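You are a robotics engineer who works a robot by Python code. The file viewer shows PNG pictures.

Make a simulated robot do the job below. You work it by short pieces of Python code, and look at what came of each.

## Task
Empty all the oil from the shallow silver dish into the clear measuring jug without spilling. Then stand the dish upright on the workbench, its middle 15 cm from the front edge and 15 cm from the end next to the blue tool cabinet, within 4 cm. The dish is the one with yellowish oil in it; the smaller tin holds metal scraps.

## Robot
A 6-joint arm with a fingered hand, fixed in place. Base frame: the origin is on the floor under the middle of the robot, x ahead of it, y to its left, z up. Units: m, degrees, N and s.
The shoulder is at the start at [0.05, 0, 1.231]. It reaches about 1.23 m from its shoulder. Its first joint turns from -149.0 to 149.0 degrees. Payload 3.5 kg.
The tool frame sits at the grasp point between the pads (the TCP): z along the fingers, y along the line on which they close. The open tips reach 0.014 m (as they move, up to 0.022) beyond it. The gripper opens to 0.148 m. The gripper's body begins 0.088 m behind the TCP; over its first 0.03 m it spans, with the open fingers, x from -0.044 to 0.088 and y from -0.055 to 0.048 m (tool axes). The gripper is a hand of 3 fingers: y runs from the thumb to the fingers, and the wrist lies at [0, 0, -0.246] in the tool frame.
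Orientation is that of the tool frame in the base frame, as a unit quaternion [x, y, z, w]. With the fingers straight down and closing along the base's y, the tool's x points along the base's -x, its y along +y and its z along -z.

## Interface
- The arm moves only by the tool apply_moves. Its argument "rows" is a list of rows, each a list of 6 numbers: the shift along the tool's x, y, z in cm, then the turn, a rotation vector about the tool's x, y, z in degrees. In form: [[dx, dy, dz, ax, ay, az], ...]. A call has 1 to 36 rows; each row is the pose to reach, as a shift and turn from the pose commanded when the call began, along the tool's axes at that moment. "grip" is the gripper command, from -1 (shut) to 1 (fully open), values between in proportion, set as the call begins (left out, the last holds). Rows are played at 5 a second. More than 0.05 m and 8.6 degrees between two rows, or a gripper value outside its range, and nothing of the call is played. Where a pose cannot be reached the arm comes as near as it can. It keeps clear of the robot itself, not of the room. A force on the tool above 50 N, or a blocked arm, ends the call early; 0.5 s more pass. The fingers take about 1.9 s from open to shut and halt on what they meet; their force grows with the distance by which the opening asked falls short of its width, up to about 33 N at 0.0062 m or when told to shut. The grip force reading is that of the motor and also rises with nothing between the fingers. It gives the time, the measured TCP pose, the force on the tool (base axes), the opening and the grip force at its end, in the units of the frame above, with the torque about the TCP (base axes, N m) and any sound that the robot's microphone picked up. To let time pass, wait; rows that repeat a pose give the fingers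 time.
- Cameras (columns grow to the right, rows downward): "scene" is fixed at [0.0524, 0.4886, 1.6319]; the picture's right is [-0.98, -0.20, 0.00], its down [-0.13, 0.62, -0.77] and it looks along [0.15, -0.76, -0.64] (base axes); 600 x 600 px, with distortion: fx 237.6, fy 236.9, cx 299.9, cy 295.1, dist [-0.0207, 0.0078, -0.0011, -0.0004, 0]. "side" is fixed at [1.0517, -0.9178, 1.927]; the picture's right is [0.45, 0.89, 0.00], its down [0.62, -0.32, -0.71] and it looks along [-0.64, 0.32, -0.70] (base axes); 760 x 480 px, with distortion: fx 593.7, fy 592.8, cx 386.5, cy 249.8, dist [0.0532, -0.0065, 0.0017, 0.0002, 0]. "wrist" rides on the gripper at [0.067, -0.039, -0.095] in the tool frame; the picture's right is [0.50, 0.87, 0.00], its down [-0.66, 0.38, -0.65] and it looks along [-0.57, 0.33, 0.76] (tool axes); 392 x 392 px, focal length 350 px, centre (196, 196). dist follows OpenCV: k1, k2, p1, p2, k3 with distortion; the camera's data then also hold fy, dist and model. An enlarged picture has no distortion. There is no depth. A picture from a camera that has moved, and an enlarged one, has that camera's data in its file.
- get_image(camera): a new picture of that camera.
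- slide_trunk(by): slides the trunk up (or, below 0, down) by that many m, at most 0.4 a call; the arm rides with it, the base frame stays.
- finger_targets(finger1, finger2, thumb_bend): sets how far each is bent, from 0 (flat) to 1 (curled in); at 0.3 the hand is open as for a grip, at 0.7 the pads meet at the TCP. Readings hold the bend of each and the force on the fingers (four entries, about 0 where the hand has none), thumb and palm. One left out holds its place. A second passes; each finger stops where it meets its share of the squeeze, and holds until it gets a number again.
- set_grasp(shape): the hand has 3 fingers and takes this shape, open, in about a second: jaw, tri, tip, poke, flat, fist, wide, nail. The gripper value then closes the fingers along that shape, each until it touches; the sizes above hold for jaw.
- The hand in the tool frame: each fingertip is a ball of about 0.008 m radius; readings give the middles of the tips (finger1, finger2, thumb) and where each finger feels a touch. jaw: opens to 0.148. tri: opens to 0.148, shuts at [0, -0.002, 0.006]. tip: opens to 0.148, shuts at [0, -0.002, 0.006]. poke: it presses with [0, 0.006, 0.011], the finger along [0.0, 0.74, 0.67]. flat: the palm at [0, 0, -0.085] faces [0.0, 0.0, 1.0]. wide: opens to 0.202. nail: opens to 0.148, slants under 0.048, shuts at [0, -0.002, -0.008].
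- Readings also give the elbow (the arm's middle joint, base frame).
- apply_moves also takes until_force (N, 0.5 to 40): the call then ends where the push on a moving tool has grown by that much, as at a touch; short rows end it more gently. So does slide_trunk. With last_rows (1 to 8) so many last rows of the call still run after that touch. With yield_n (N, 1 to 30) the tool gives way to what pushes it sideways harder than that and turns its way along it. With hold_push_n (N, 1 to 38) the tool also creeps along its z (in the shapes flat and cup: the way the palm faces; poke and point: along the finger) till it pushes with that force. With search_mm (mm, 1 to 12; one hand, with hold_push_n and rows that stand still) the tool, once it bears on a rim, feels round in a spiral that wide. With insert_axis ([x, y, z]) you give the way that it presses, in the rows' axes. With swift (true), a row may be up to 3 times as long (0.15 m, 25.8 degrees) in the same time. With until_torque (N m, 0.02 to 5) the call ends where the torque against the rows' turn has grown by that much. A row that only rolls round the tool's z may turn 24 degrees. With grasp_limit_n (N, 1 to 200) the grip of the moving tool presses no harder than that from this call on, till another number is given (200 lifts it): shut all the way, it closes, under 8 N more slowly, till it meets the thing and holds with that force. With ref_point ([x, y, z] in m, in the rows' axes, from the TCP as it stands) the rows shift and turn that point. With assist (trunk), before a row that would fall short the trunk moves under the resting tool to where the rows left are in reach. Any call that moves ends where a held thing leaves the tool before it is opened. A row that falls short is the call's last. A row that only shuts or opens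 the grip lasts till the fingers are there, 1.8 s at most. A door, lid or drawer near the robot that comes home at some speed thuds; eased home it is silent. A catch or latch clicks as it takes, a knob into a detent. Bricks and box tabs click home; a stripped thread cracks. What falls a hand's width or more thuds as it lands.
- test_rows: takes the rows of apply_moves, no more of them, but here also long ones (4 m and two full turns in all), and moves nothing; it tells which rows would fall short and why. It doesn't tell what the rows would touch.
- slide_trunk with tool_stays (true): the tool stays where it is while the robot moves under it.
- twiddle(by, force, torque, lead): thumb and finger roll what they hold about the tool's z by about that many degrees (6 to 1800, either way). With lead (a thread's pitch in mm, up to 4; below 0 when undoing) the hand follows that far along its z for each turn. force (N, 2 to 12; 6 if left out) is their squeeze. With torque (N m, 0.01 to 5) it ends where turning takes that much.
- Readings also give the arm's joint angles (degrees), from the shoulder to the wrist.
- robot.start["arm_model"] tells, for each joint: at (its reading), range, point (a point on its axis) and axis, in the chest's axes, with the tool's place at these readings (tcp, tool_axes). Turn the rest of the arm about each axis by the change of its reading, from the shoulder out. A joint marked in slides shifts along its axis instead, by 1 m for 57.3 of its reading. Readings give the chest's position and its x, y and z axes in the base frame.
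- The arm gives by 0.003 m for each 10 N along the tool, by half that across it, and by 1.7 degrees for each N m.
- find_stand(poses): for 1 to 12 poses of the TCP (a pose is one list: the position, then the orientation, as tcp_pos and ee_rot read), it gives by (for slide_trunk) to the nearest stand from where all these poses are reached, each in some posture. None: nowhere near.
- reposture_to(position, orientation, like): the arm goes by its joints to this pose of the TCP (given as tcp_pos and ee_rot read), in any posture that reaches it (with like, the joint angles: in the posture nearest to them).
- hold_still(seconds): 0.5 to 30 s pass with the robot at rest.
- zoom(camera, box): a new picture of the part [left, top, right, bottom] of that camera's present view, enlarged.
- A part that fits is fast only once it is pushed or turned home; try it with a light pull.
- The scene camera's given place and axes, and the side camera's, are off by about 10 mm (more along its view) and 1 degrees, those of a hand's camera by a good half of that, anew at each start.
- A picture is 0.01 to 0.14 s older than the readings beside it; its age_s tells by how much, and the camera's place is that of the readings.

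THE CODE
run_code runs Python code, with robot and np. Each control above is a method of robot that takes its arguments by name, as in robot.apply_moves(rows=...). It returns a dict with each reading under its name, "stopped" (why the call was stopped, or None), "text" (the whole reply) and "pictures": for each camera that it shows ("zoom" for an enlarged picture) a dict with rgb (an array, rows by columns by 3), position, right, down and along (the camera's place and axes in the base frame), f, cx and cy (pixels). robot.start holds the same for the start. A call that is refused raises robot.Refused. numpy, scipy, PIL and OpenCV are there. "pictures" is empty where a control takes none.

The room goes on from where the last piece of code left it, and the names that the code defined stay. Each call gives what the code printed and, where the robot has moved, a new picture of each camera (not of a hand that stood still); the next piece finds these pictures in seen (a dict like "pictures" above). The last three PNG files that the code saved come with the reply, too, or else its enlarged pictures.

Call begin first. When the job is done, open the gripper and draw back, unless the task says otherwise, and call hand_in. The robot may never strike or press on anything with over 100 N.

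Request:
begin()

```text
The code runs in /workdir/runs/start0.
t: 0.0
tcp_pos: [0.8308, -0.2911, 0.9841]
ee_rot: [0.001, 1.0, 0.001, 0.0]
contact_force: [0.0, 0.0, -0.3]
wrist_torque: [-0.02, 0.02, 0.01]
width: 0.1479
finger_force: 0.0
shape: jaw
bend: [0.3, 0.3, 0.3]
finger forces: [0.0, 0.1, 0.0, 0.1, 0.1, 0.0]
fingertips: [[0.0709, 0.041, 0.0059], [-0.07, 0.0405, 0.0062], [0.0002, -0.0823, 0.0056]]
joint angles: [20.4, 0.0, 10.0, 12.6, 0.0, -90.0, -110.4]
elbow: [0.7359, -0.2548, 1.2314]
trunk travel left (down, up): [-0.746, 0.224]
chest position: [0.0, -0.0007, 1.2305]
chest axes: [[1.0, 0.0, 0.0], [0.0, 1.0, 0.0], [0.0, 0.0, 1.0]]
at 0 s; pictures: scene, wrist, side
```

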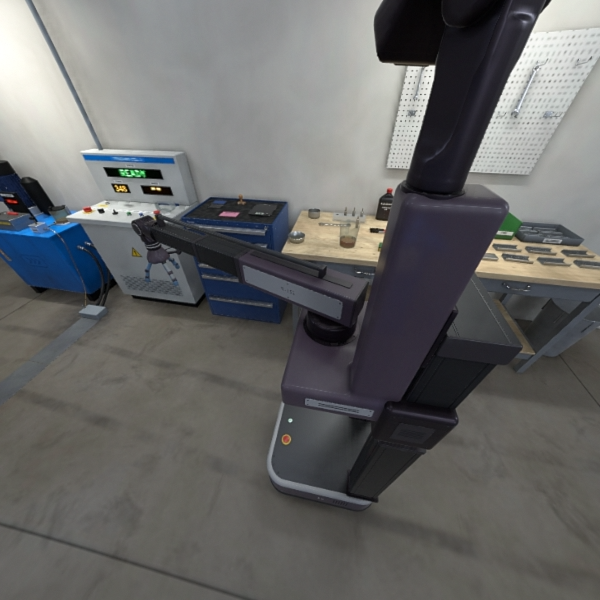

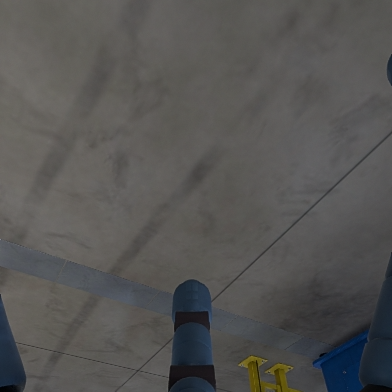

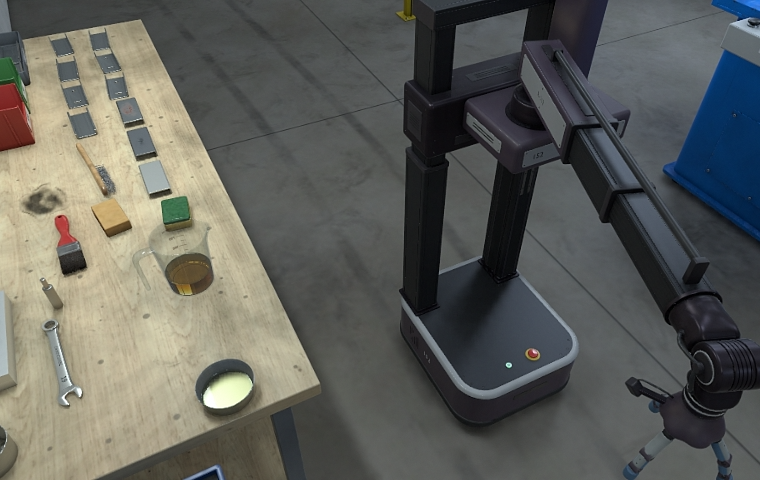

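```python
import json
from PIL import Image
s=robot.start
print(s.keys())
print(s['arm_model'])
for k,p in s['pictures'].items():
    print(k,{a:(b if a!='rgb' else b.shape) for a,b in p.items()})
def save(p,n):
    Image.fromarray(p['rgb']).save(n)
z1=robot.zoom(camera='side',box=[110,190,340,430]); save(z1['pictures']['zoom'],'a.png')
z2=robot.zoom(camera='scene',box=[270,180,400,310]); save(z2['pictures']['zoom'],'b.png')
print({a:(b if a!='rgb' else b.shape) for a,b in z1['pictures']['zoom'].items()})
print({a:(b if a!='rgb' else b.shape) for a,b in z2['pictures']['zoom'].items()})
```

```text
dict_keys(['stopped', 'text', 't', 'tcp_pos', 'ee_rot', 'contact_force', 'wrist_torque', 'width', 'finger_force', 'shape', 'bend', 'finger forces', 'fingertips', 'joint angles', 'elbow', 'trunk travel left (down, up)', 'chest position', 'chest axes', 'pictures', 'arm_model'])
{'at': [20.4, 0.0, 9.97, 12.58, -0.01, -90.0, -110.4], 'range': [[-147.0, 147.0], [0.0, 0.0], [0.0, 16.0], [0.0, 16.0], [-164.0, 164.0], [-115.0, 115.0], [-172.0, 172.0]], 'point': [[0.05, 0.0, -0.1099], [0.05, 0.0, 0.0001], [0.5131, -0.1722, 0.0001], [0.7377, -0.2558, 0.0001], [0.7377, -0.2558, 0.0001], [0.8314, -0.2906, 0.0001], [0.8314, -0.2906, -0.0649]], 'axis': [[0.0, 0.0, -1.0], [0.0, 0.0, 0.0], [0.9373, -0.3486, 0.0], [0.9373, -0.3486, 0.0], [0.9373, -0.3486, 0.0], [-0.3486, -0.9373, 0.0001], [-0.0001, -0.0001, -1.0]], 'slides': [False, False, True, True, False, False, False], 'tcp': [0.8314, -0.2906, -0.2456], 'tool_axes': [[-1.0, 0.0, 0.0001], [0.0, 1.0, -0.0001], [-0.0001, -0.0001, -1.0]]}
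scene {'position': array([0.0524, 0.4886, 1.6319]), 'right': array([-0.9803, -0.1975,  0.    ]), 'down': array([-0.1254,  0.6225, -0.7725]), 'along': array([ 0.1526, -0.7572, -0.6351]), 'f': 237.6, 'cx': 299.9, 'cy': 295.1, 'fy': 236.9, 'dist': array([-0.0207,  0.0078, -0.0011, -0.0004,  0.    ]), 'model': 'radial', 'age_s': 0.104, 'rgb': (600, 600, 3)}
wrist {'position': array([ 0.7643, -0.3295,  1.0799]), 'right': array([-5.004e-01,  8.658e-01,  2.000e-04]), 'down': array([0.6555, 0.3787, 0.6534]), 'along': array([ 0.5657,  0.3271, -0.757 ]), 'f': 349.5, 'cx': 196.0, 'cy': 196.0, 'age_s': 0.026, 'rgb': (392, 392, 3)}
side {'position': array([ 1.0517, -0.9178,  1.927 ]), 'right': array([0.4541, 0.8909, 0.    ]), 'down': array([ 0.625 , -0.3185, -0.7127]), 'along': array([-0.635 ,  0.3236, -0.7015]), 'f': 593.7, 'cx': 386.5, 'cy': 249.8, 'fy': 592.8, 'dist': array([ 0.0532, -0.0065,  0.0017,  0.0002,  0.    ]), 'model': 'radial', 'age_s': 0.126, 'rgb': (480, 760, 3)}
{'position': array([ 1.0517, -0.9178,  1.927 ]), 'right': array([0.4541, 0.8909, 0.    ]), 'down': array([ 0.625 , -0.3185, -0.7127]), 'along': array([-0.635 ,  0.3236, -0.7015]), 'f': 1188.9, 'cx': 700.1, 'cy': 119.9, 'age_s': 0.126, 'rgb': (479, 760, 3)}
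{'position': array([0.0524, 0.4886, 1.6319]), 'right': array([-0.9803, -0.1975,  0.    ]), 'down': array([-0.1254,  0.6225, -0.7725]), 'along': array([ 0.1526, -0.7572, -0.6351]), 'f': 1087.0, 'cx': 138.0, 'cy': 531.0, 'age_s': 0.104, 'rgb': (600, 600, 3)}
at 0 s; pictures: a.png, b.png
```

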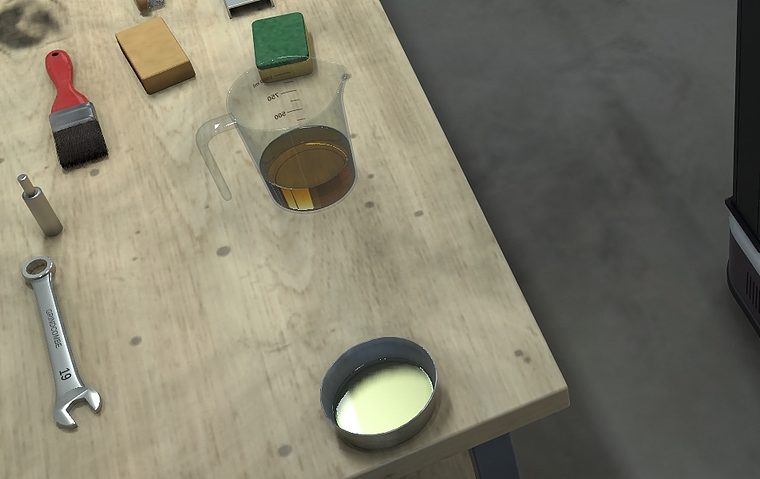

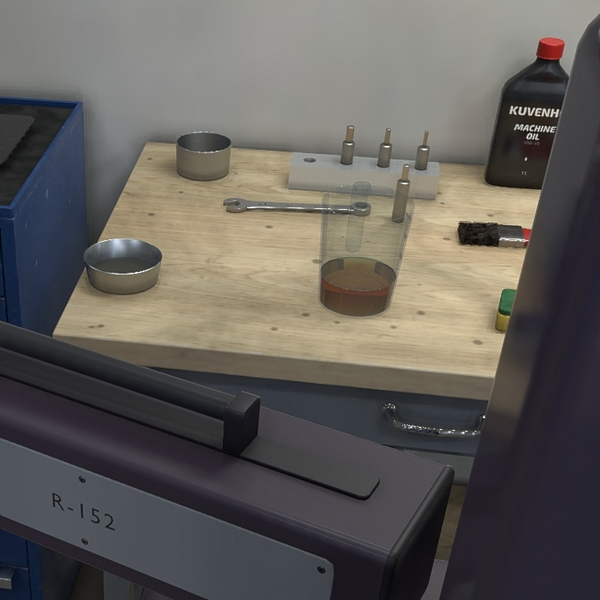

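```python
import cv2
from scipy.spatial.transform import Rotation as Rot
np.set_printoptions(precision=4,suppress=True,linewidth=160)
def ray(p,u,v):
    if 'dist' in p and p.get('dist') is not None:
        K=np.array([[p['f'],0,p['cx']],[0,p.get('fy',p['f']),p['cy']],[0,0,1]])
        x,y=cv2.undistortPoints(np.array([[[u,v]]],float),K,np.array(p['dist'],float))[0,0]
    else:
        x=(u-p['cx'])/p['f']; y=(v-p['cy'])/p['f']
    d=x*np.array(p['right'])+y*np.array(p['down'])+np.array(p['along'])
    return np.array(p['position'],float),d/np.linalg.norm(d)
def onz(p,u,v,z):
    o,d=ray(p,u,v); return o+d*(z-o[2])/d[2]
def tri(*obs):
    A=np.zeros((3,3));b=np.zeros(3);R=[]
    for p,u,v in obs:
        o,d=ray(p,u,v);M=np.eye(3)-np.outer(d,d);A+=M;b+=M@o;R.append((o,M))
    X=np.linalg.solve(A,b)
    return X,[float(np.linalg.norm(M@(X-o))) for o,M in R]
def proj(p,X):
    X=np.atleast_2d(X)-np.array(p['position'])
    c=np.stack([X@np.array(p['right']),X@np.array(p['down']),X@np.array(p['along'])],1)
    K=np.array([[p['f'],0,p['cx']],[0,p.get('fy',p['f']),p['cy']],[0,0,1]])
    dist=np.array(p['dist'],float) if p.get('dist') is not None else np.zeros(5)
    return cv2.projectPoints(c,np.zeros(3),np.zeros(3),K,dist)[0][:,0,:]
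A=z1['pictures']['zoom'];B=z2['pictures']['zoom']
print('corner',tri((A,568,387),(B,53,335)))
print('dish rim c',tri((A,379,386),(B,122,256)))
print('jug bottom',tri((A,311,178),(B,355,297)))
print('wrench ring',tri((A,38,268),(B,360,208)))
print('wrench open',tri((A,77,408),(B,235,205)))
print('pin top',tri((A,23,177),(B,406,166)))
z3=robot.zoom(camera='side',box=[170,335,290,435]); save(z3['pictures']['zoom'],'a.png')
z4=robot.zoom(camera='side',box=[120,205,240,305]); save(z4['pictures']['zoom'],'b.png')
z5=robot.zoom(camera='scene',box=[275,185,375,285]); save(z5['pictures']['zoom'],'c.png')
```

```text
corner (array([ 0.4143, -0.7388,  0.9194]), [5.3719790973799125e-05, 5.371979097360421e-05])
dish rim c (array([ 0.3567, -0.9049,  0.9594]), [0.0006808061331614737, 0.0006808061331612807])
jug bottom (array([ 0.0302, -0.8964,  0.9319]), [0.002755145735417495, 0.0027551457354173525])
wrench ring (array([ 0.0363, -1.1841,  0.9395]), [0.002354380981192103, 0.002354380981192163])
wrench open (array([ 0.2308, -1.1689,  0.935 ]), [0.0017992652947189003, 0.0017992652947190684])
pin top (array([-0.0222, -1.1658,  1.0165]), [0.003458475354635436, 0.0034584753546354095])
at 0 s; pictures: a.png, b.png, c.png
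```

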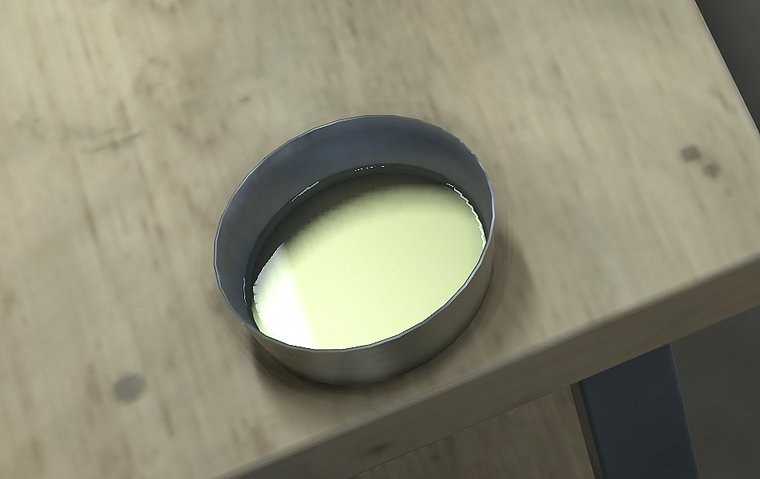

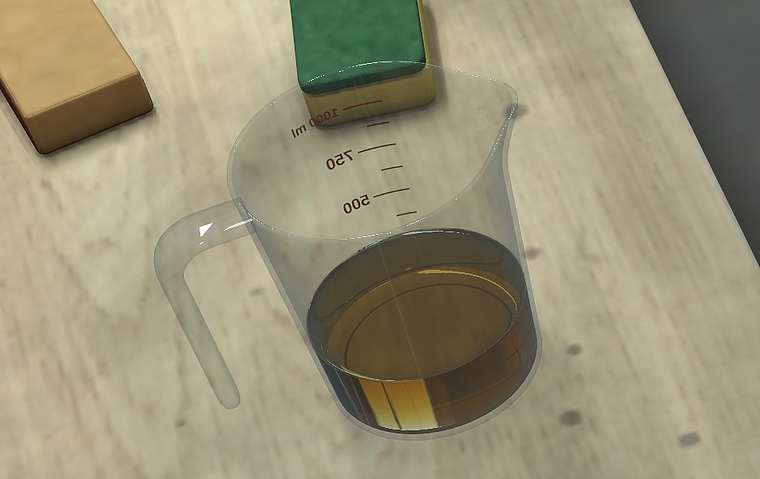

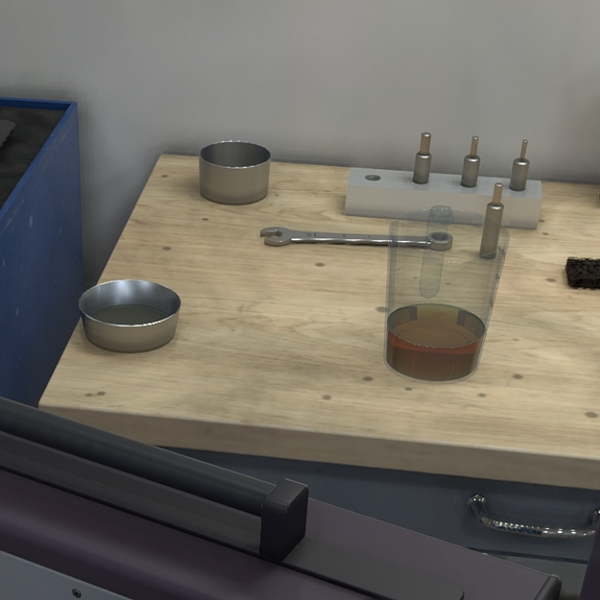

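```python
from scipy.optimize import least_squares
P3=z3['pictures']['zoom'];P4=z4['pictures']['zoom'];P5=z5['pictures']['zoom']
def fitcirc(obs,x0,fixz=None):
    def res(q):
        z=q[2] if fixz is None else fixz
        r=[]
        for p,pts in obs:
            for u,v in pts:
                X=onz(p,u,v,z); r.append(np.hypot(X[0]-q[0],X[1]-q[1])-q[3])
        return r
    o=least_squares(res,x0); return o.x,np.round(o.fun,4)
rimA=[(214,265),(495,215),(370,115),(325,350),(250,328),(440,310),(270,155),(460,143)]
rimB=[(79,302),(181,300),(130,279),(128,325)]
print(fitcirc([(P3,rimA),(P5,rimB)],[.357,-.905,.96,.055]))
print(fitcirc([(P3,rimA)],[.357,-.905,.96,.055],.96))
print(fitcirc([(P5,rimB)],[.357,-.905,.96,.055],.96))
jA=[(227,175),(245,118),(300,80),(390,61),(440,66),(250,218),(340,240),(420,222),(470,185)]
jB=[(390,222),(510,232),(450,211)]
for z in (1.05,1.07,1.09):print(fitcirc([(P4,jA)],[.03,-.9,z,.055],z))
jbA=[(400,439),(350,421),(470,426),(520,387),(541,345)]
jbB=[(385,350),(430,382),(479,360),(400,372),(465,376)]
print(fitcirc([(P4,jbA),(P5,jbB)],[.03,-.9,.92,.05]))
print('spout',onz(P4,517,92,1.07))
print('handle tip',tri((P4,231,403),(P5,430,293)))
print('handle top',tri((P4,160,250),(P5,440,208)))
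S=s['pictures']['side']
for uv in [(320,385),(141,20),(230,205),(100,478),(200,433)]:print(uv,onz(S,*uv,.92))
for uv in [(40,405),(161,154),(599,461),(599,185)]:print(uv,onz(P5,*uv,.92))
for uv in [(82,103),(13,207),(0,99)]:print(uv,onz(B,*uv,1.0))
```

```text
(array([ 0.3561, -0.9049,  0.9611,  0.0545]), array([-0.0009,  0.0007, -0.001 , -0.0006, -0.0004,  0.0001, -0.002 , -0.0012, -0.0009,  0.0022,  0.0024,  0.0016]))
(array([ 0.3561, -0.9045,  0.96  ,  0.0539]), array([ 0.0003,  0.0007,  0.0003, -0.0005,  0.0003, -0.0002, -0.0003, -0.0006]))
(array([ 0.3551, -0.9078,  0.96  ,  0.0559]), array([-0.0007, -0.0007,  0.0007,  0.0007]))
(array([ 0.0148, -0.8946,  1.0493,  0.0595]), array([-0.0012,  0.0016,  0.0007, -0.0011, -0.0002, -0.0006, -0.0003,  0.0012, -0.0002]))
(array([ 0.0384, -0.8952,  1.0649,  0.0582]), array([-0.0011,  0.0015,  0.0007, -0.0011, -0.0002, -0.0006, -0.0003,  0.0012, -0.0002]))
(array([ 0.0621, -0.8957,  1.0679,  0.0568]), array([-0.0011,  0.0015,  0.0007, -0.001 , -0.0002, -0.0005, -0.0003,  0.0011, -0.0002]))
(array([ 0.0313, -0.897 ,  0.9308,  0.0514]), array([ 0.0024, -0.0015,  0.0039,  0.002 ,  0.002 , -0.0039,  0.0008,  0.0012, -0.0056, -0.0012]))
spout [ 0.0337 -0.8249  1.07  ]
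handle tip (array([ 0.0418, -0.9864,  0.9581]), [0.00576629946354469, 0.005766299463544506])
handle top (array([ 0.0413, -0.9882,  1.0545]), [0.0029506724345155356, 0.0029506724345153812])
(320, 385) [ 0.4174 -0.7406  0.92  ]
(141, 20) [-1.4358 -0.7245  0.92  ]
(230, 205) [-0.1942 -0.7412  0.92  ]
(100, 478) [ 0.414  -1.1442  0.92  ]
(200, 433) [ 0.4105 -0.9732  0.92  ]
(40, 405) [ 0.413  -0.7384  0.92  ]
(161, 154) [ 0.4285 -1.4603  0.92  ]
(599, 461) [-0.1388 -0.7393  0.92  ]
(599, 185) [-0.1692 -1.4625  0.92  ]
(82, 103) [ 0.5345 -1.4058  1.    ]
(13, 207) [ 0.5249 -0.9474  1.    ]
(0, 99) [ 0.682 -1.398  1.   ]
at 0 s; pictures: none, as the robot has not moved
```

```python
last=robot.start
def upd(r):
    global last
    last=r; return r
def pose(r=None):
    r=r or last
    return np.array(r['tcp_pos'],float),Rot.from_quat(r['ee_rot'])
def brief(r=None):
    r=r or last
    for k in ['stopped','t','tcp_pos','ee_rot','contact_force','wrist_torque','width','finger_force','finger forces','fingertips','joint angles','trunk travel left (down, up)']:
        print(' ',k,r.get(k))
def mkR(y,z):
    y=np.array(y,float);z=np.array(z,float);y/=np.linalg.norm(y);z/=np.linalg.norm(z)
    return Rot.from_matrix(np.stack([np.cross(y,z),y,z],1))
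def rows_to(p1,R1=None,step=0.02,ang=5,n=None,smooth=True):
    p0,R0=pose()
    if R1 is None:R1=R0
    d=R0.inv().apply(np.array(p1)-p0); rv=(R0.inv()*R1).as_rotvec(degrees=True)
    k=1.57 if smooth else 1
    if n is None:n=int(max(1,np.ceil(k*max(np.linalg.norm(d)/step,np.linalg.norm(rv)/ang))))
    n=min(n,36)
    ts=np.arange(1,n+1)/n
    if smooth: ts=(1-np.cos(np.pi*ts))/2
    return [list(map(float,np.r_[d*100*t,rv*t])) for t in ts]
def go(p1,R1=None,step=0.02,ang=5,n=None,smooth=True,**kw):
    r=upd(robot.apply_moves(rows=rows_to(p1,R1,step,ang,n,smooth),**kw))
    if r['stopped']:print('STOPPED',r['text'])
    return r
upd(robot.slide_trunk(by=0.18));brief()
Rg=mkR([1,0,0],[0,0,-1])
rows=rows_to([0.40,-0.62,1.16],Rg,step=0.04,ang=7)
print(robot.test_rows(rows=rows)['text'])
```

```text
stopped None
  t 2.5
  tcp_pos [0.8308, -0.2919, 1.1647]
  ee_rot [0.001, 1.0, 0.001, 0.0]
  contact_force [0.4, 0.4, 0.9]
  wrist_torque [0.01, -0.03, 0.02]
  width 0.1479
  finger_force 0.1
  finger forces [0.1, 0.1, 0.0, 0.0, 0.0, 0.0]
  fingertips [[0.0709, 0.041, 0.0059], [-0.07, 0.0405, 0.0062], [0.0002, -0.0823, 0.0056]]
  joint angles [20.4, 0.0, 10.0, 12.6, 0.0, -90.0, -110.4]
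  trunk travel left (down, up) [-0.926, 0.044]
would fall short: row 17, 18, 19, 20, 21, 22 (row 17: the arm can't take that pose from this posture; short by 0.009 m and 2.0 degrees; no clear posture reaches the last pose from here; with assist the robot looks for a place from which the rows are in reach)
fingertips at the last pose, as now bent (base frame): [[0.442, -0.549, 1.155], [0.442, -0.691, 1.156], [0.319, -0.62, 1.155]]
at 2 s; pictures: scene, wrist, side
```

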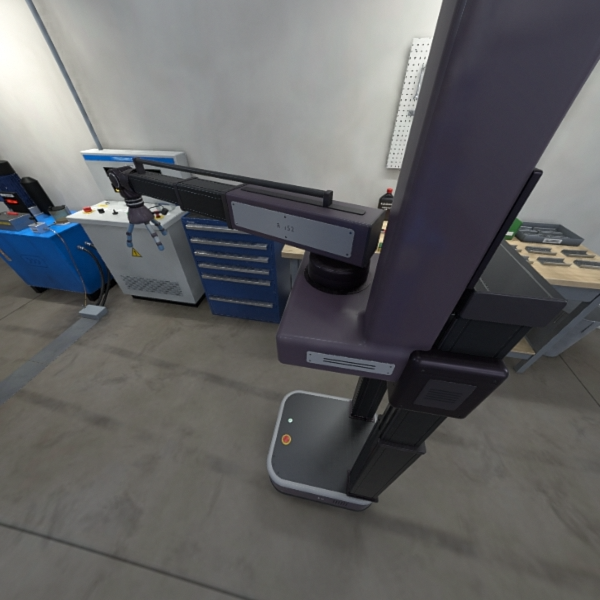

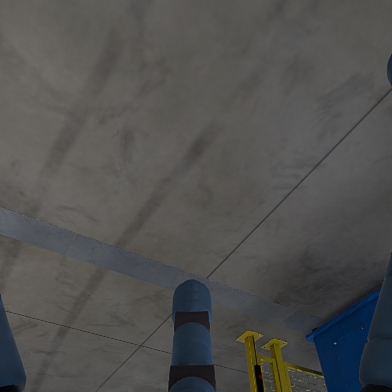

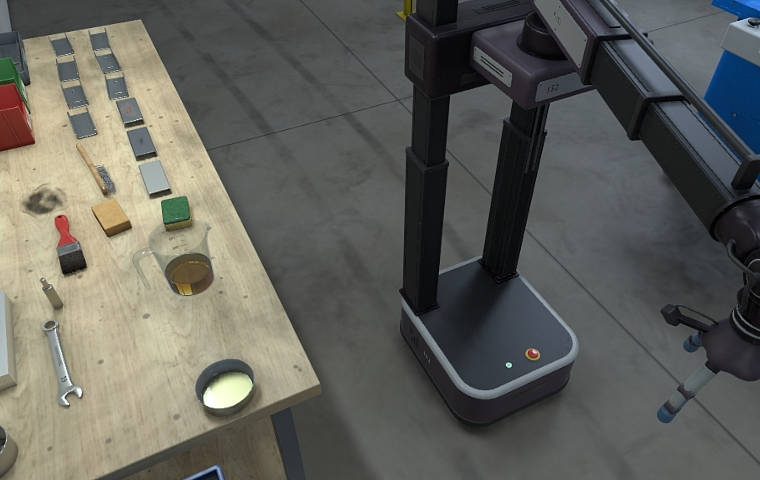

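```python
def tst(p,R,**k):
    r=robot.test_rows(rows=rows_to(p,R,step=0.04,ang=7,**k)); print(np.round(p,3),r['text'].split('\nfingertips')[0]); return r
p0,R0=pose()
r=tst([0.40,-0.62,1.1647],Rg);print(r)
tst([0.40,-0.62,1.1647],R0)
tst([0.356,-0.905,1.1647],Rg)
tst([0.356,-0.905,1.1647],R0)
tst([0.6,-0.6,1.1647],Rg)
tst([0.8308,-0.2919,1.10],R0)
tst([0.8308,-0.2919,1.1647],Rg)
tst([0.7,-0.24,1.1647],R0)
tst([0.6,-0.21,1.1647],R0)
def PP(p,R):return list(map(float,np.r_[p,R.as_quat()]))
print(robot.find_stand(poses=[PP([0.356,-0.905,0.95],Rg)])['text'])
print(robot.find_stand(poses=[PP([0.356,-0.905,1.16],Rg)])['text'])
print(robot.find_stand(poses=[PP([-0.03,-0.896,1.14],Rg)])['text'])
```

```text
[ 0.4   -0.62   1.165] every row is in reach
{'stopped': None, 'text': 'every row is in reach\nfingertips at the last pose, as now bent (base frame): [[0.442, -0.549, 1.16], [0.442, -0.691, 1.16], [0.319, -0.62, 1.16]]', 'every row is in reach': '', 'fingertips at the last pose, as now bent (base frame)': [[0.442, -0.549, 1.16], [0.442, -0.691, 1.16], [0.319, -0.62, 1.16]], 'pictures': {}}
[ 0.4   -0.62   1.165] every row is in reach
[ 0.356 -0.905  1.165] every row is in reach
[ 0.356 -0.905  1.165] every row is in reach
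[ 0.6   -0.6    1.165] every row is in reach
[ 0.831 -0.292  1.1  ] would fall short: row 1, 2, 3 (row 1: the arm can't take that pose from this posture; short by 0.016 m and 0.0 degrees; no clear posture reaches the last pose from here; with assist the robot looks for a place from which the rows are in reach)
[ 0.831 -0.292  1.165] every row is in reach
[ 0.7   -0.24   1.165] every row is in reach
[ 0.6   -0.21   1.165] every row is in reach
by: None
by: None
by: None
at 2 s; pictures: scene, wrist, side
```

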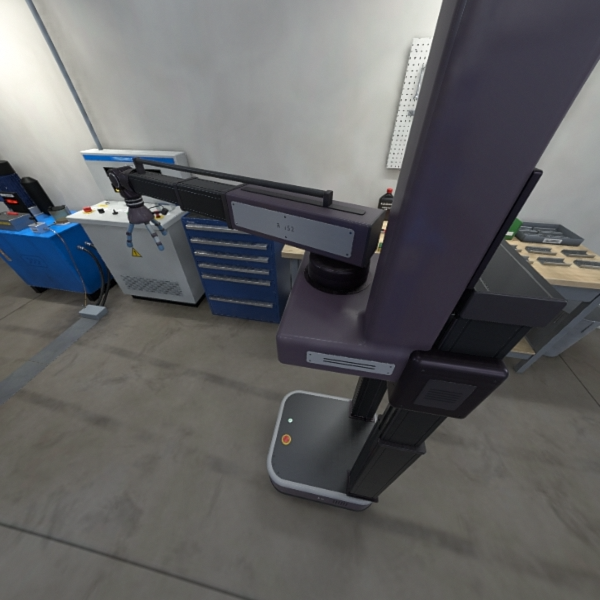

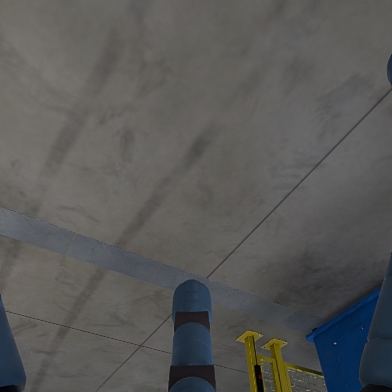

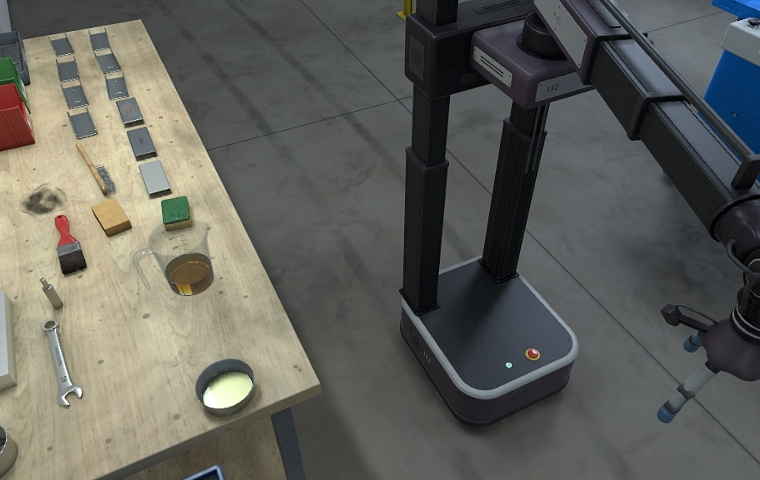

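```python
r=upd(robot.apply_moves(rows=[[0,0,0.5*i,0,0,0] for i in range(1,7)]));print(r['text'])
```

```text
t: 2.7
tcp_pos: [0.8308, -0.2919, 1.1643]
ee_rot: [0.001, 1.0, 0.001, 0.0]
contact_force: [0.1, 0.0, -0.8]
wrist_torque: [-0.03, -0.02, 0.01]
width: 0.1479
finger_force: 0.1
shape: jaw
bend: [0.3, 0.3, 0.3]
finger forces: [0.0, 0.0, 0.0, 0.1, 0.1, 0.1]
fingertips: [[0.0709, 0.041, 0.0059], [-0.07, 0.0405, 0.0062], [0.0002, -0.0823, 0.0056]]
joint angles: [20.4, 0.0, 10.0, 12.6, 0.0, -90.0, -110.4]
elbow: [0.7365, -0.2543, 1.4122]
out of reach, approached as far as the arm can: row 1 (row 1: the arm can't take that pose from this posture; short by 0.005 m and 0.0 degrees)
joints allow a turn about the tool's z of: [280.0, -60.0]
trunk travel left (down, up): [-0.926, 0.044]
chest position: [-0.0003, -0.0014, 1.4112]
chest axes: [[1.0, 0.0, 0.0], [0.0, 1.0, 0.0], [0.0, 0.0, 1.0]]
at 3 s; pictures: scene, wrist, side
```

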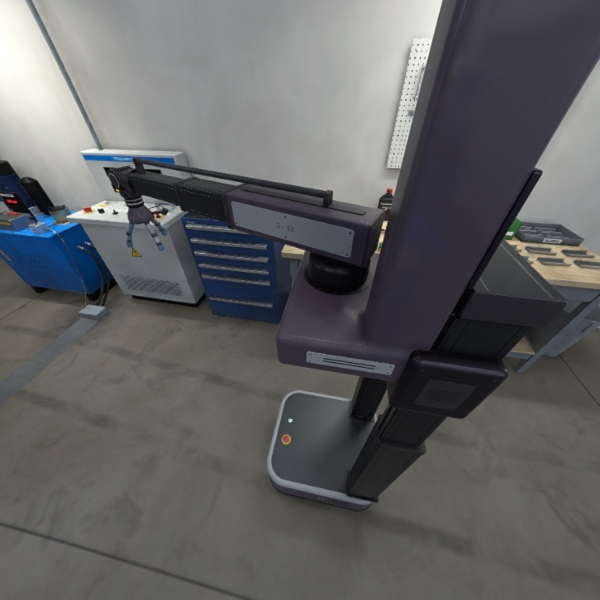

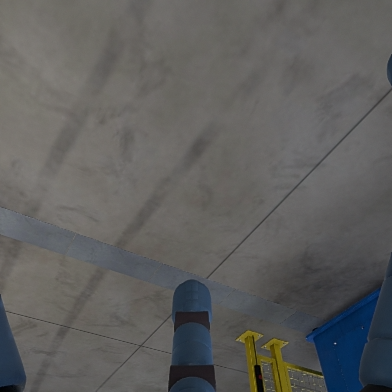

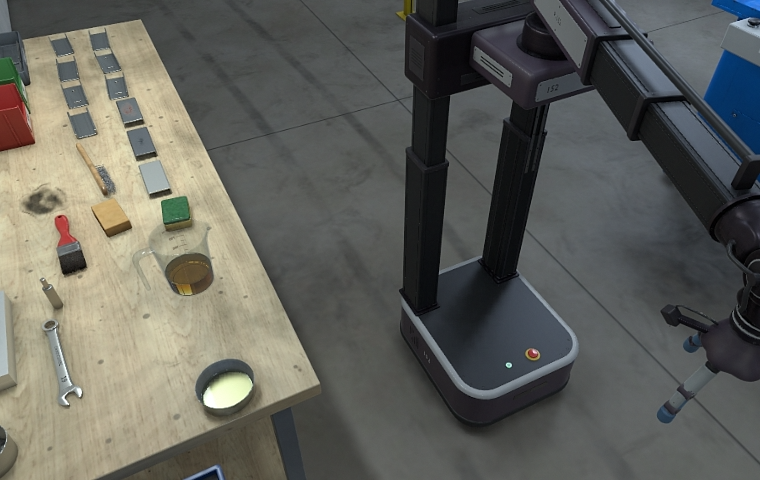

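```python
L=0.246
def wrist(r=None):
    p,R=pose(r); return p-R.apply([0,0,L])
def rows_w(xy,R1=None,ref=(0,0,0),step=0.02,ang=5,n=None,smooth=True):
    # moves tool point ref to xy, keeping the wrist's height
    p0,R0=pose(); W0=wrist(); ref=np.array(ref,float)
    if R1 is None:R1=R0
    c0=p0+R0.apply(ref); d=np.array(xy[:2],float)-c0[:2]
    rv=(R0.inv()*R1).as_rotvec(degrees=True)
    k=1.57 if smooth else 1
    if n is None:n=int(max(1,np.ceil(k*max(np.linalg.norm(d)/step,np.linalg.norm(rv)/ang))))
    n=min(n,36); ts=np.arange(1,n+1)/n
    if smooth: ts=(1-np.cos(np.pi*ts))/2
    rows=[]
    for t in ts:
        R=R0*Rot.from_rotvec(rv*t,degrees=True)
        p=np.zeros(3); p[:2]=c0[:2]+d*t-R.apply(ref)[:2]; p[2]=W0[2]+R.apply([0,0,L])[2]
        rows.append(list(map(float,np.r_[R0.inv().apply(p-p0)*100,rv*t])))
    return rows
def gow(xy,R1=None,ref=(0,0,0),step=0.02,ang=5,n=None,smooth=True,**kw):
    r=upd(robot.apply_moves(rows=rows_w(xy,R1,ref,step,ang,n,smooth),**kw))
    if r['stopped'] or 'out of reach' in r['text']:print('STOPPED',r['text'])
    return r
def trunk(by,**kw):
    r=upd(robot.slide_trunk(by=float(by),**kw))
    if r['stopped']:print('STOPPED',r['text'])
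    return r
def grip(g,**kw):
    return upd(robot.apply_moves(rows=[[0]*6],grip=float(g),**kw))
gow([0.42,-0.66],Rg,step=0.03);brief()
grip(0.42);brief();print(last['bend'])
S=robot.get_image(camera='side')['pictures']['side']
u,v=proj(S,pose()[0]+[0,0,0.06])[0];print(u,v)
save(robot.zoom(camera='side',box=[int(u-110),int(v-85),int(u+110),int(v+85)])['pictures']['zoom'],'a.png')
C=robot.get_image(camera='scene')['pictures']['scene']
u,v=proj(C,pose()[0]+[0,0,0.06])[0];print(u,v)
save(robot.zoom(camera='scene',box=[int(u-40),int(v-40),int(u+40),int(v+40)])['pictures']['zoom'],'b.png')
```

```text
stopped None
  t 9.1
  tcp_pos [0.4209, -0.6595, 1.166]
  ee_rot [0.706, 0.708, -0.004, 0.001]
  contact_force [-0.6, -0.4, -0.2]
  wrist_torque [-0.01, 0.01, 0.01]
  width 0.1479
  finger_force 0.1
  finger forces [0.0, 0.1, 0.0, 0.0, 0.0, 0.0]
  fingertips [[0.0709, 0.041, 0.0059], [-0.07, 0.0405, 0.0062], [0.0002, -0.0823, 0.0056]]
  joint angles [60.5, 0.0, 7.9, 10.2, -0.3, -89.8, -60.7]
  trunk travel left (down, up) [-0.926, 0.044]
  stopped None
  t 10.8
  tcp_pos [0.421, -0.6595, 1.166]
  ee_rot [0.706, 0.708, -0.004, 0.001]
  contact_force [-0.6, 0.1, 0.4]
  wrist_torque [0.01, 0.02, -0.01]
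  width 0.1028
  finger_force 0.1
  finger forces [0.1, 0.1, 0.1, 0.0, 0.1, 0.0]
  fingertips [[0.0516, 0.03, 0.0058], [-0.0524, 0.0304, 0.0046], [-0.0004, -0.0604, 0.0063]]
  joint angles [60.5, 0.0, 7.9, 10.2, -0.3, -89.8, -60.7]
  trunk travel left (down, up) [-0.926, 0.044]
[0.42, 0.42, 0.43]
352.2495812174416 263.8688027871652
272.9193832669048 205.69238838591306
at 11 s; pictures: scene, wrist, side, a.png, b.png
```

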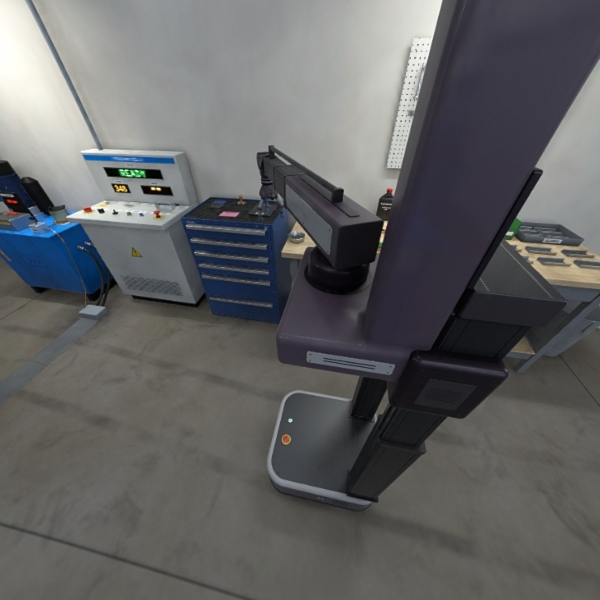

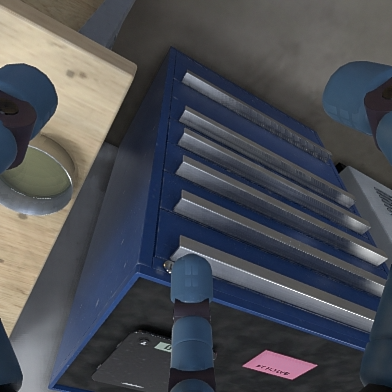

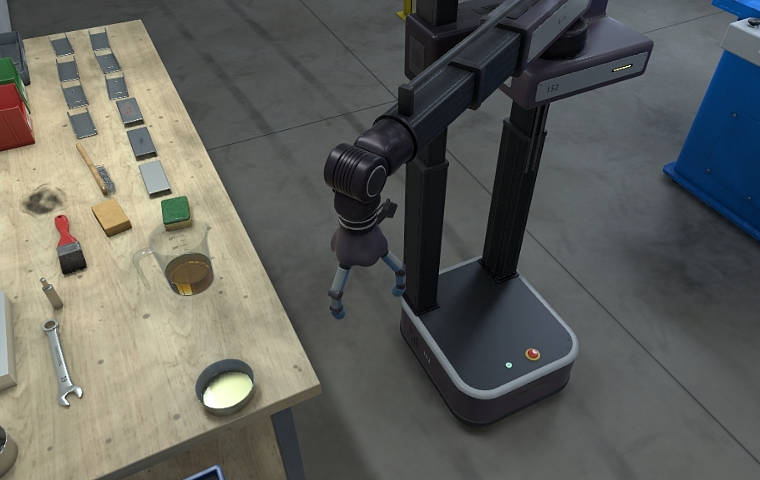

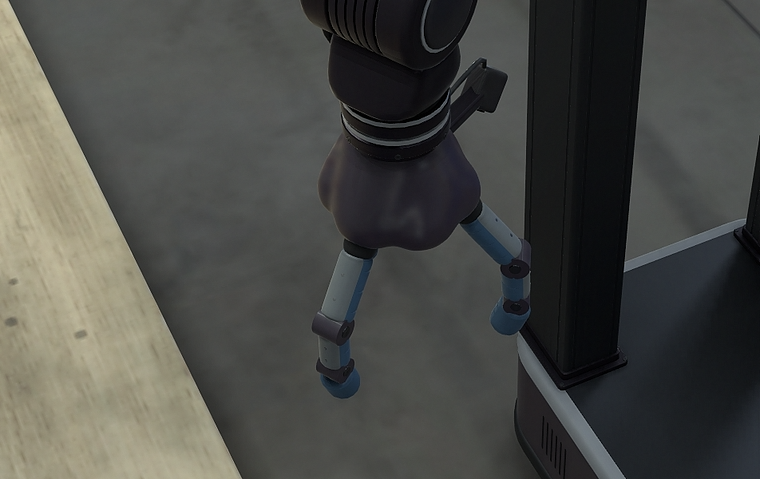

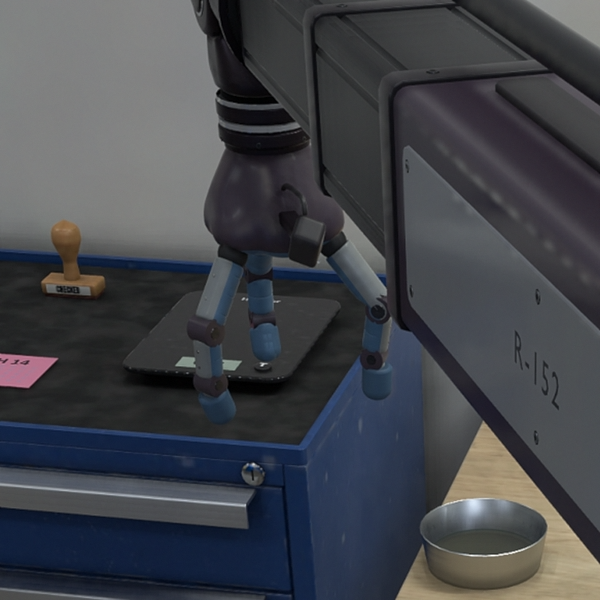

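```python
grip(1)
views=[]
def shot(name=None):
    p=robot.get_image(camera='wrist')['pictures']['wrist']; views.append(p)
    if name: Image.fromarray(p['rgb']).resize((784,784),Image.LANCZOS).save(name)
    return p
gow([0.30,-0.76],Rg,step=0.025);shot('a.png');brief()
gow([0.33,-0.84],Rg,step=0.025);shot('b.png')
gow([0.356,-0.905],Rg,step=0.025);shot('c.png');brief()
```

```text
stopped None
  t 14.4
  tcp_pos [0.2988, -0.7589, 1.1643]
  ee_rot [0.706, 0.709, 0.004, -0.002]
  contact_force [0.0, -1.1, -0.4]
  wrist_torque [0.0, -0.01, 0.02]
  width 0.1476
  finger_force 0.1
  finger forces [0.0, 0.0, 0.1, 0.1, 0.0, 0.0]
  fingertips [[0.0704, 0.0409, 0.0057], [-0.0702, 0.0407, 0.0054], [0.0003, -0.0817, 0.0063]]
  joint angles [71.9, 0.0, 9.2, 11.4, 0.4, -90.3, -72.1]
  trunk travel left (down, up) [-0.926, 0.044]
  stopped None
  t 17.5
  tcp_pos [0.3577, -0.9044, 1.1656]
  ee_rot [0.709, 0.705, -0.002, 0.0]
  contact_force [0.0, 1.2, -0.7]
  wrist_torque [0.0, 0.02, -0.02]
  width 0.1476
  finger_force 0.1
  finger forces [0.1, 0.0, 0.0, 0.0, 0.0, 0.0]
  fingertips [[0.0704, 0.0409, 0.0057], [-0.0702, 0.0407, 0.0054], [0.0003, -0.0817, 0.0063]]
  joint angles [71.3, 0.0, 13.7, 15.8, -0.2, -89.9, -71.0]
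  trunk travel left (down, up) [-0.926, 0.044]
at 18 s; pictures: scene, wrist, side, a.png, b.png, c.png
```

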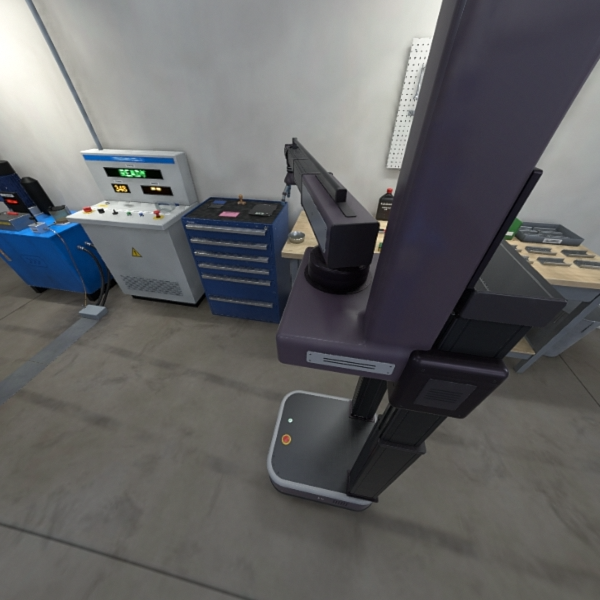

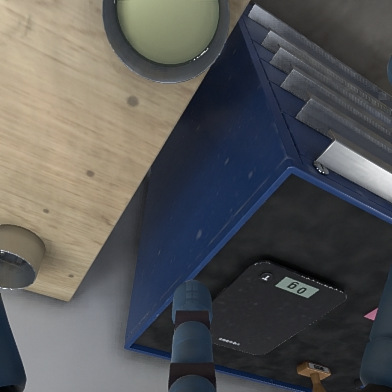

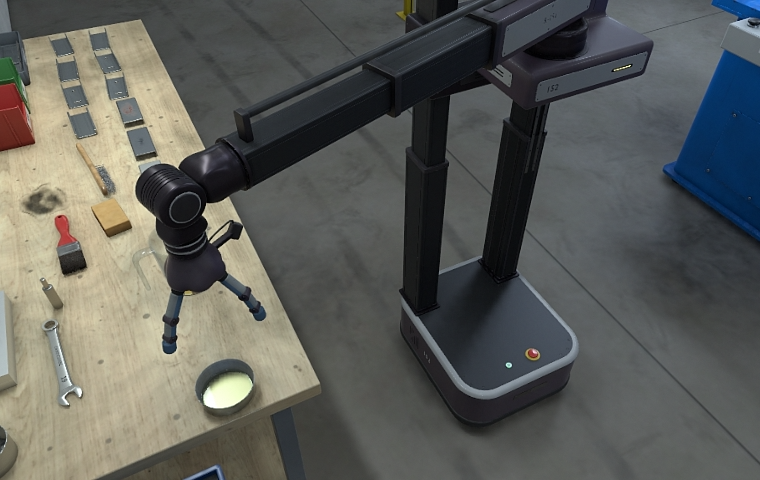

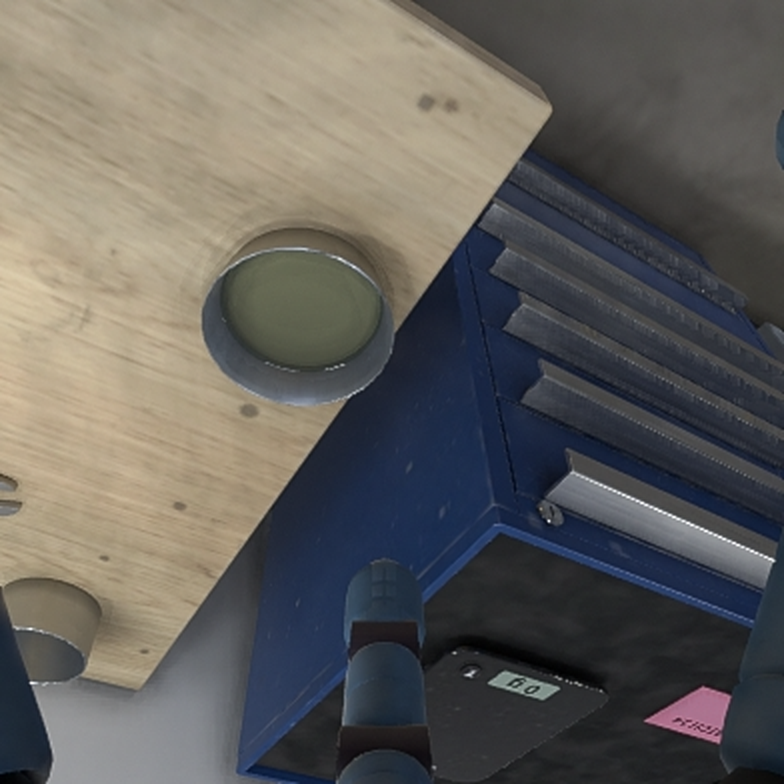

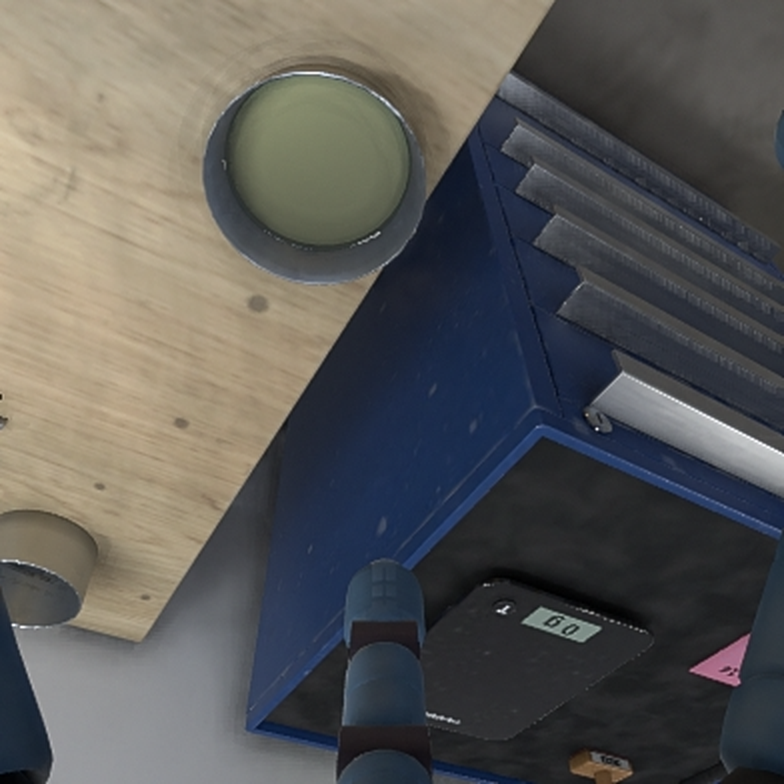

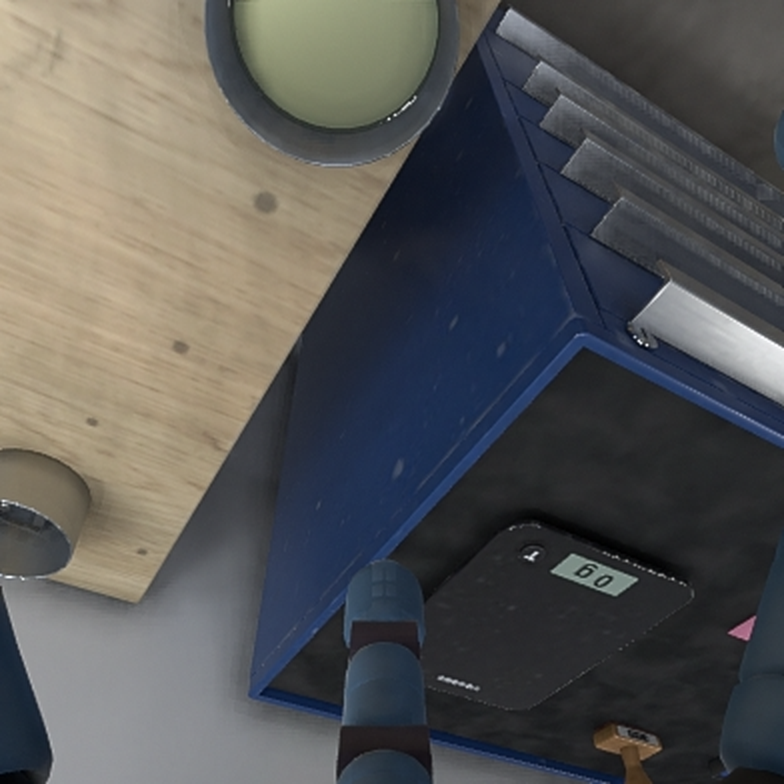

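```python
def h(pts):return [(u/2,v/2) for u,v in pts]
r0=h([(202,320),(393,330),(300,248),(300,404),(230,268),(370,280),(230,378),(370,377)])
r1=h([(204,175),(425,175),(310,72),(320,283),(235,100),(395,105),(240,254),(392,254)])
r2=h([(206,25),(459,20),(335,166),(250,130),(420,132)])
print(fitcirc([(views[0],r0),(views[1],r1),(views[2],r2)],[.357,-.905,.96,.055]))
print('knot',tri((views[0],249/2,410/2),(views[1],257/2,303/2),(views[2],265/2,202/2)))
print('knot with side',tri((views[0],249/2,410/2),(views[1],257/2,303/2),(views[2],265/2,202/2),(P3,128,387)))
print('corner',onz(views[0],551/2,108/2,.922), tri((views[0],551/2,108/2),(seen['side'],320,385)))
o1=h([(227,160),(410,165),(315,247),(255,222),(385,222)]);o0=h([(221,305),(381,310),(300,368)]);o2=h([(234,15),(438,15),(335,129)])
print('oil',fitcirc([(views[0],o0),(views[1],o1),(views[2],o2)],[.357,-.905,.94,.05]))
gow([0.22,-0.78],Rg,step=0.025)
gow([0.0,-0.80],Rg,step=0.025);shot('a.png');brief()
gow([-0.04,-0.86],Rg,step=0.025);shot('b.png')
gow([0.06,-0.88],Rg,step=0.025);shot('c.png');brief()
```

```text
(array([ 0.3362, -0.9262,  0.9278,  0.0554]), array([ 0.0004, -0.0005,  0.0006,  0.0002, -0.0002, -0.    ,  0.0012, -0.0027, -0.0008,  0.0005, -0.0005,  0.0009, -0.0012,  0.0017,  0.0018, -0.0008, -0.0013,
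        0.001 , -0.0003, -0.0002,  0.    ]))
knot (array([ 0.3419, -1.026 ,  0.8966]), [0.0006017922013430135, 0.0007226668446962338, 0.0006624066835545641])
knot with side (array([ 0.3417, -1.0133,  0.9093]), [0.0033725093625574677, 0.004210607561535109, 0.0049574013907121356, 0.010944409966578578])
corner [ 0.3846 -0.7518  0.922 ] (array([ 0.3979, -0.7463,  0.8951]), [0.010755249537797325, 0.01075524953779728])
oil (array([ 0.3357, -0.9253,  0.9036,  0.048 ]), array([ 0.0015, -0.0003, -0.0011, -0.0005,  0.0006,  0.0007,  0.0017,  0.0002, -0.0018,  0.    , -0.001 ]))
  stopped None
  t 23.4
  tcp_pos [-0.0008, -0.7986, 1.1654]
  ee_rot [0.706, 0.709, 0.001, -0.003]
  contact_force [0.3, 1.0, 0.4]
  wrist_torque [-0.02, 0.0, -0.01]
  width 0.1476
  finger_force 0.1
  finger forces [0.0, 0.1, 0.0, 0.0, 0.0, 0.1]
  fingertips [[0.0704, 0.0409, 0.0057], [-0.0702, 0.0407, 0.0054], [0.0003, -0.0817, 0.0063]]
  joint angles [93.6, 0.0, 9.4, 11.3, -0.2, -90.3, -93.8]
  trunk travel left (down, up) [-0.926, 0.044]
  stopped None
  t 26.5
  tcp_pos [0.0596, -0.8796, 1.1661]
  ee_rot [0.706, 0.708, 0.001, -0.004]
  contact_force [0.0, -0.3, 0.9]
  wrist_torque [0.01, 0.04, 0.03]
  width 0.1476
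  finger_force 0.0
  finger forces [0.0, 0.0, 0.1, 0.1, 0.1, 0.1]
  fingertips [[0.0704, 0.0409, 0.0057], [-0.0702, 0.0407, 0.0054], [0.0003, -0.0817, 0.0063]]
  joint angles [89.2, 0.0, 11.7, 13.6, -0.3, -90.4, -89.4]
  trunk travel left (down, up) [-0.926, 0.044]
at 27 s; pictures: scene, wrist, side, a.png, b.png, c.png
```

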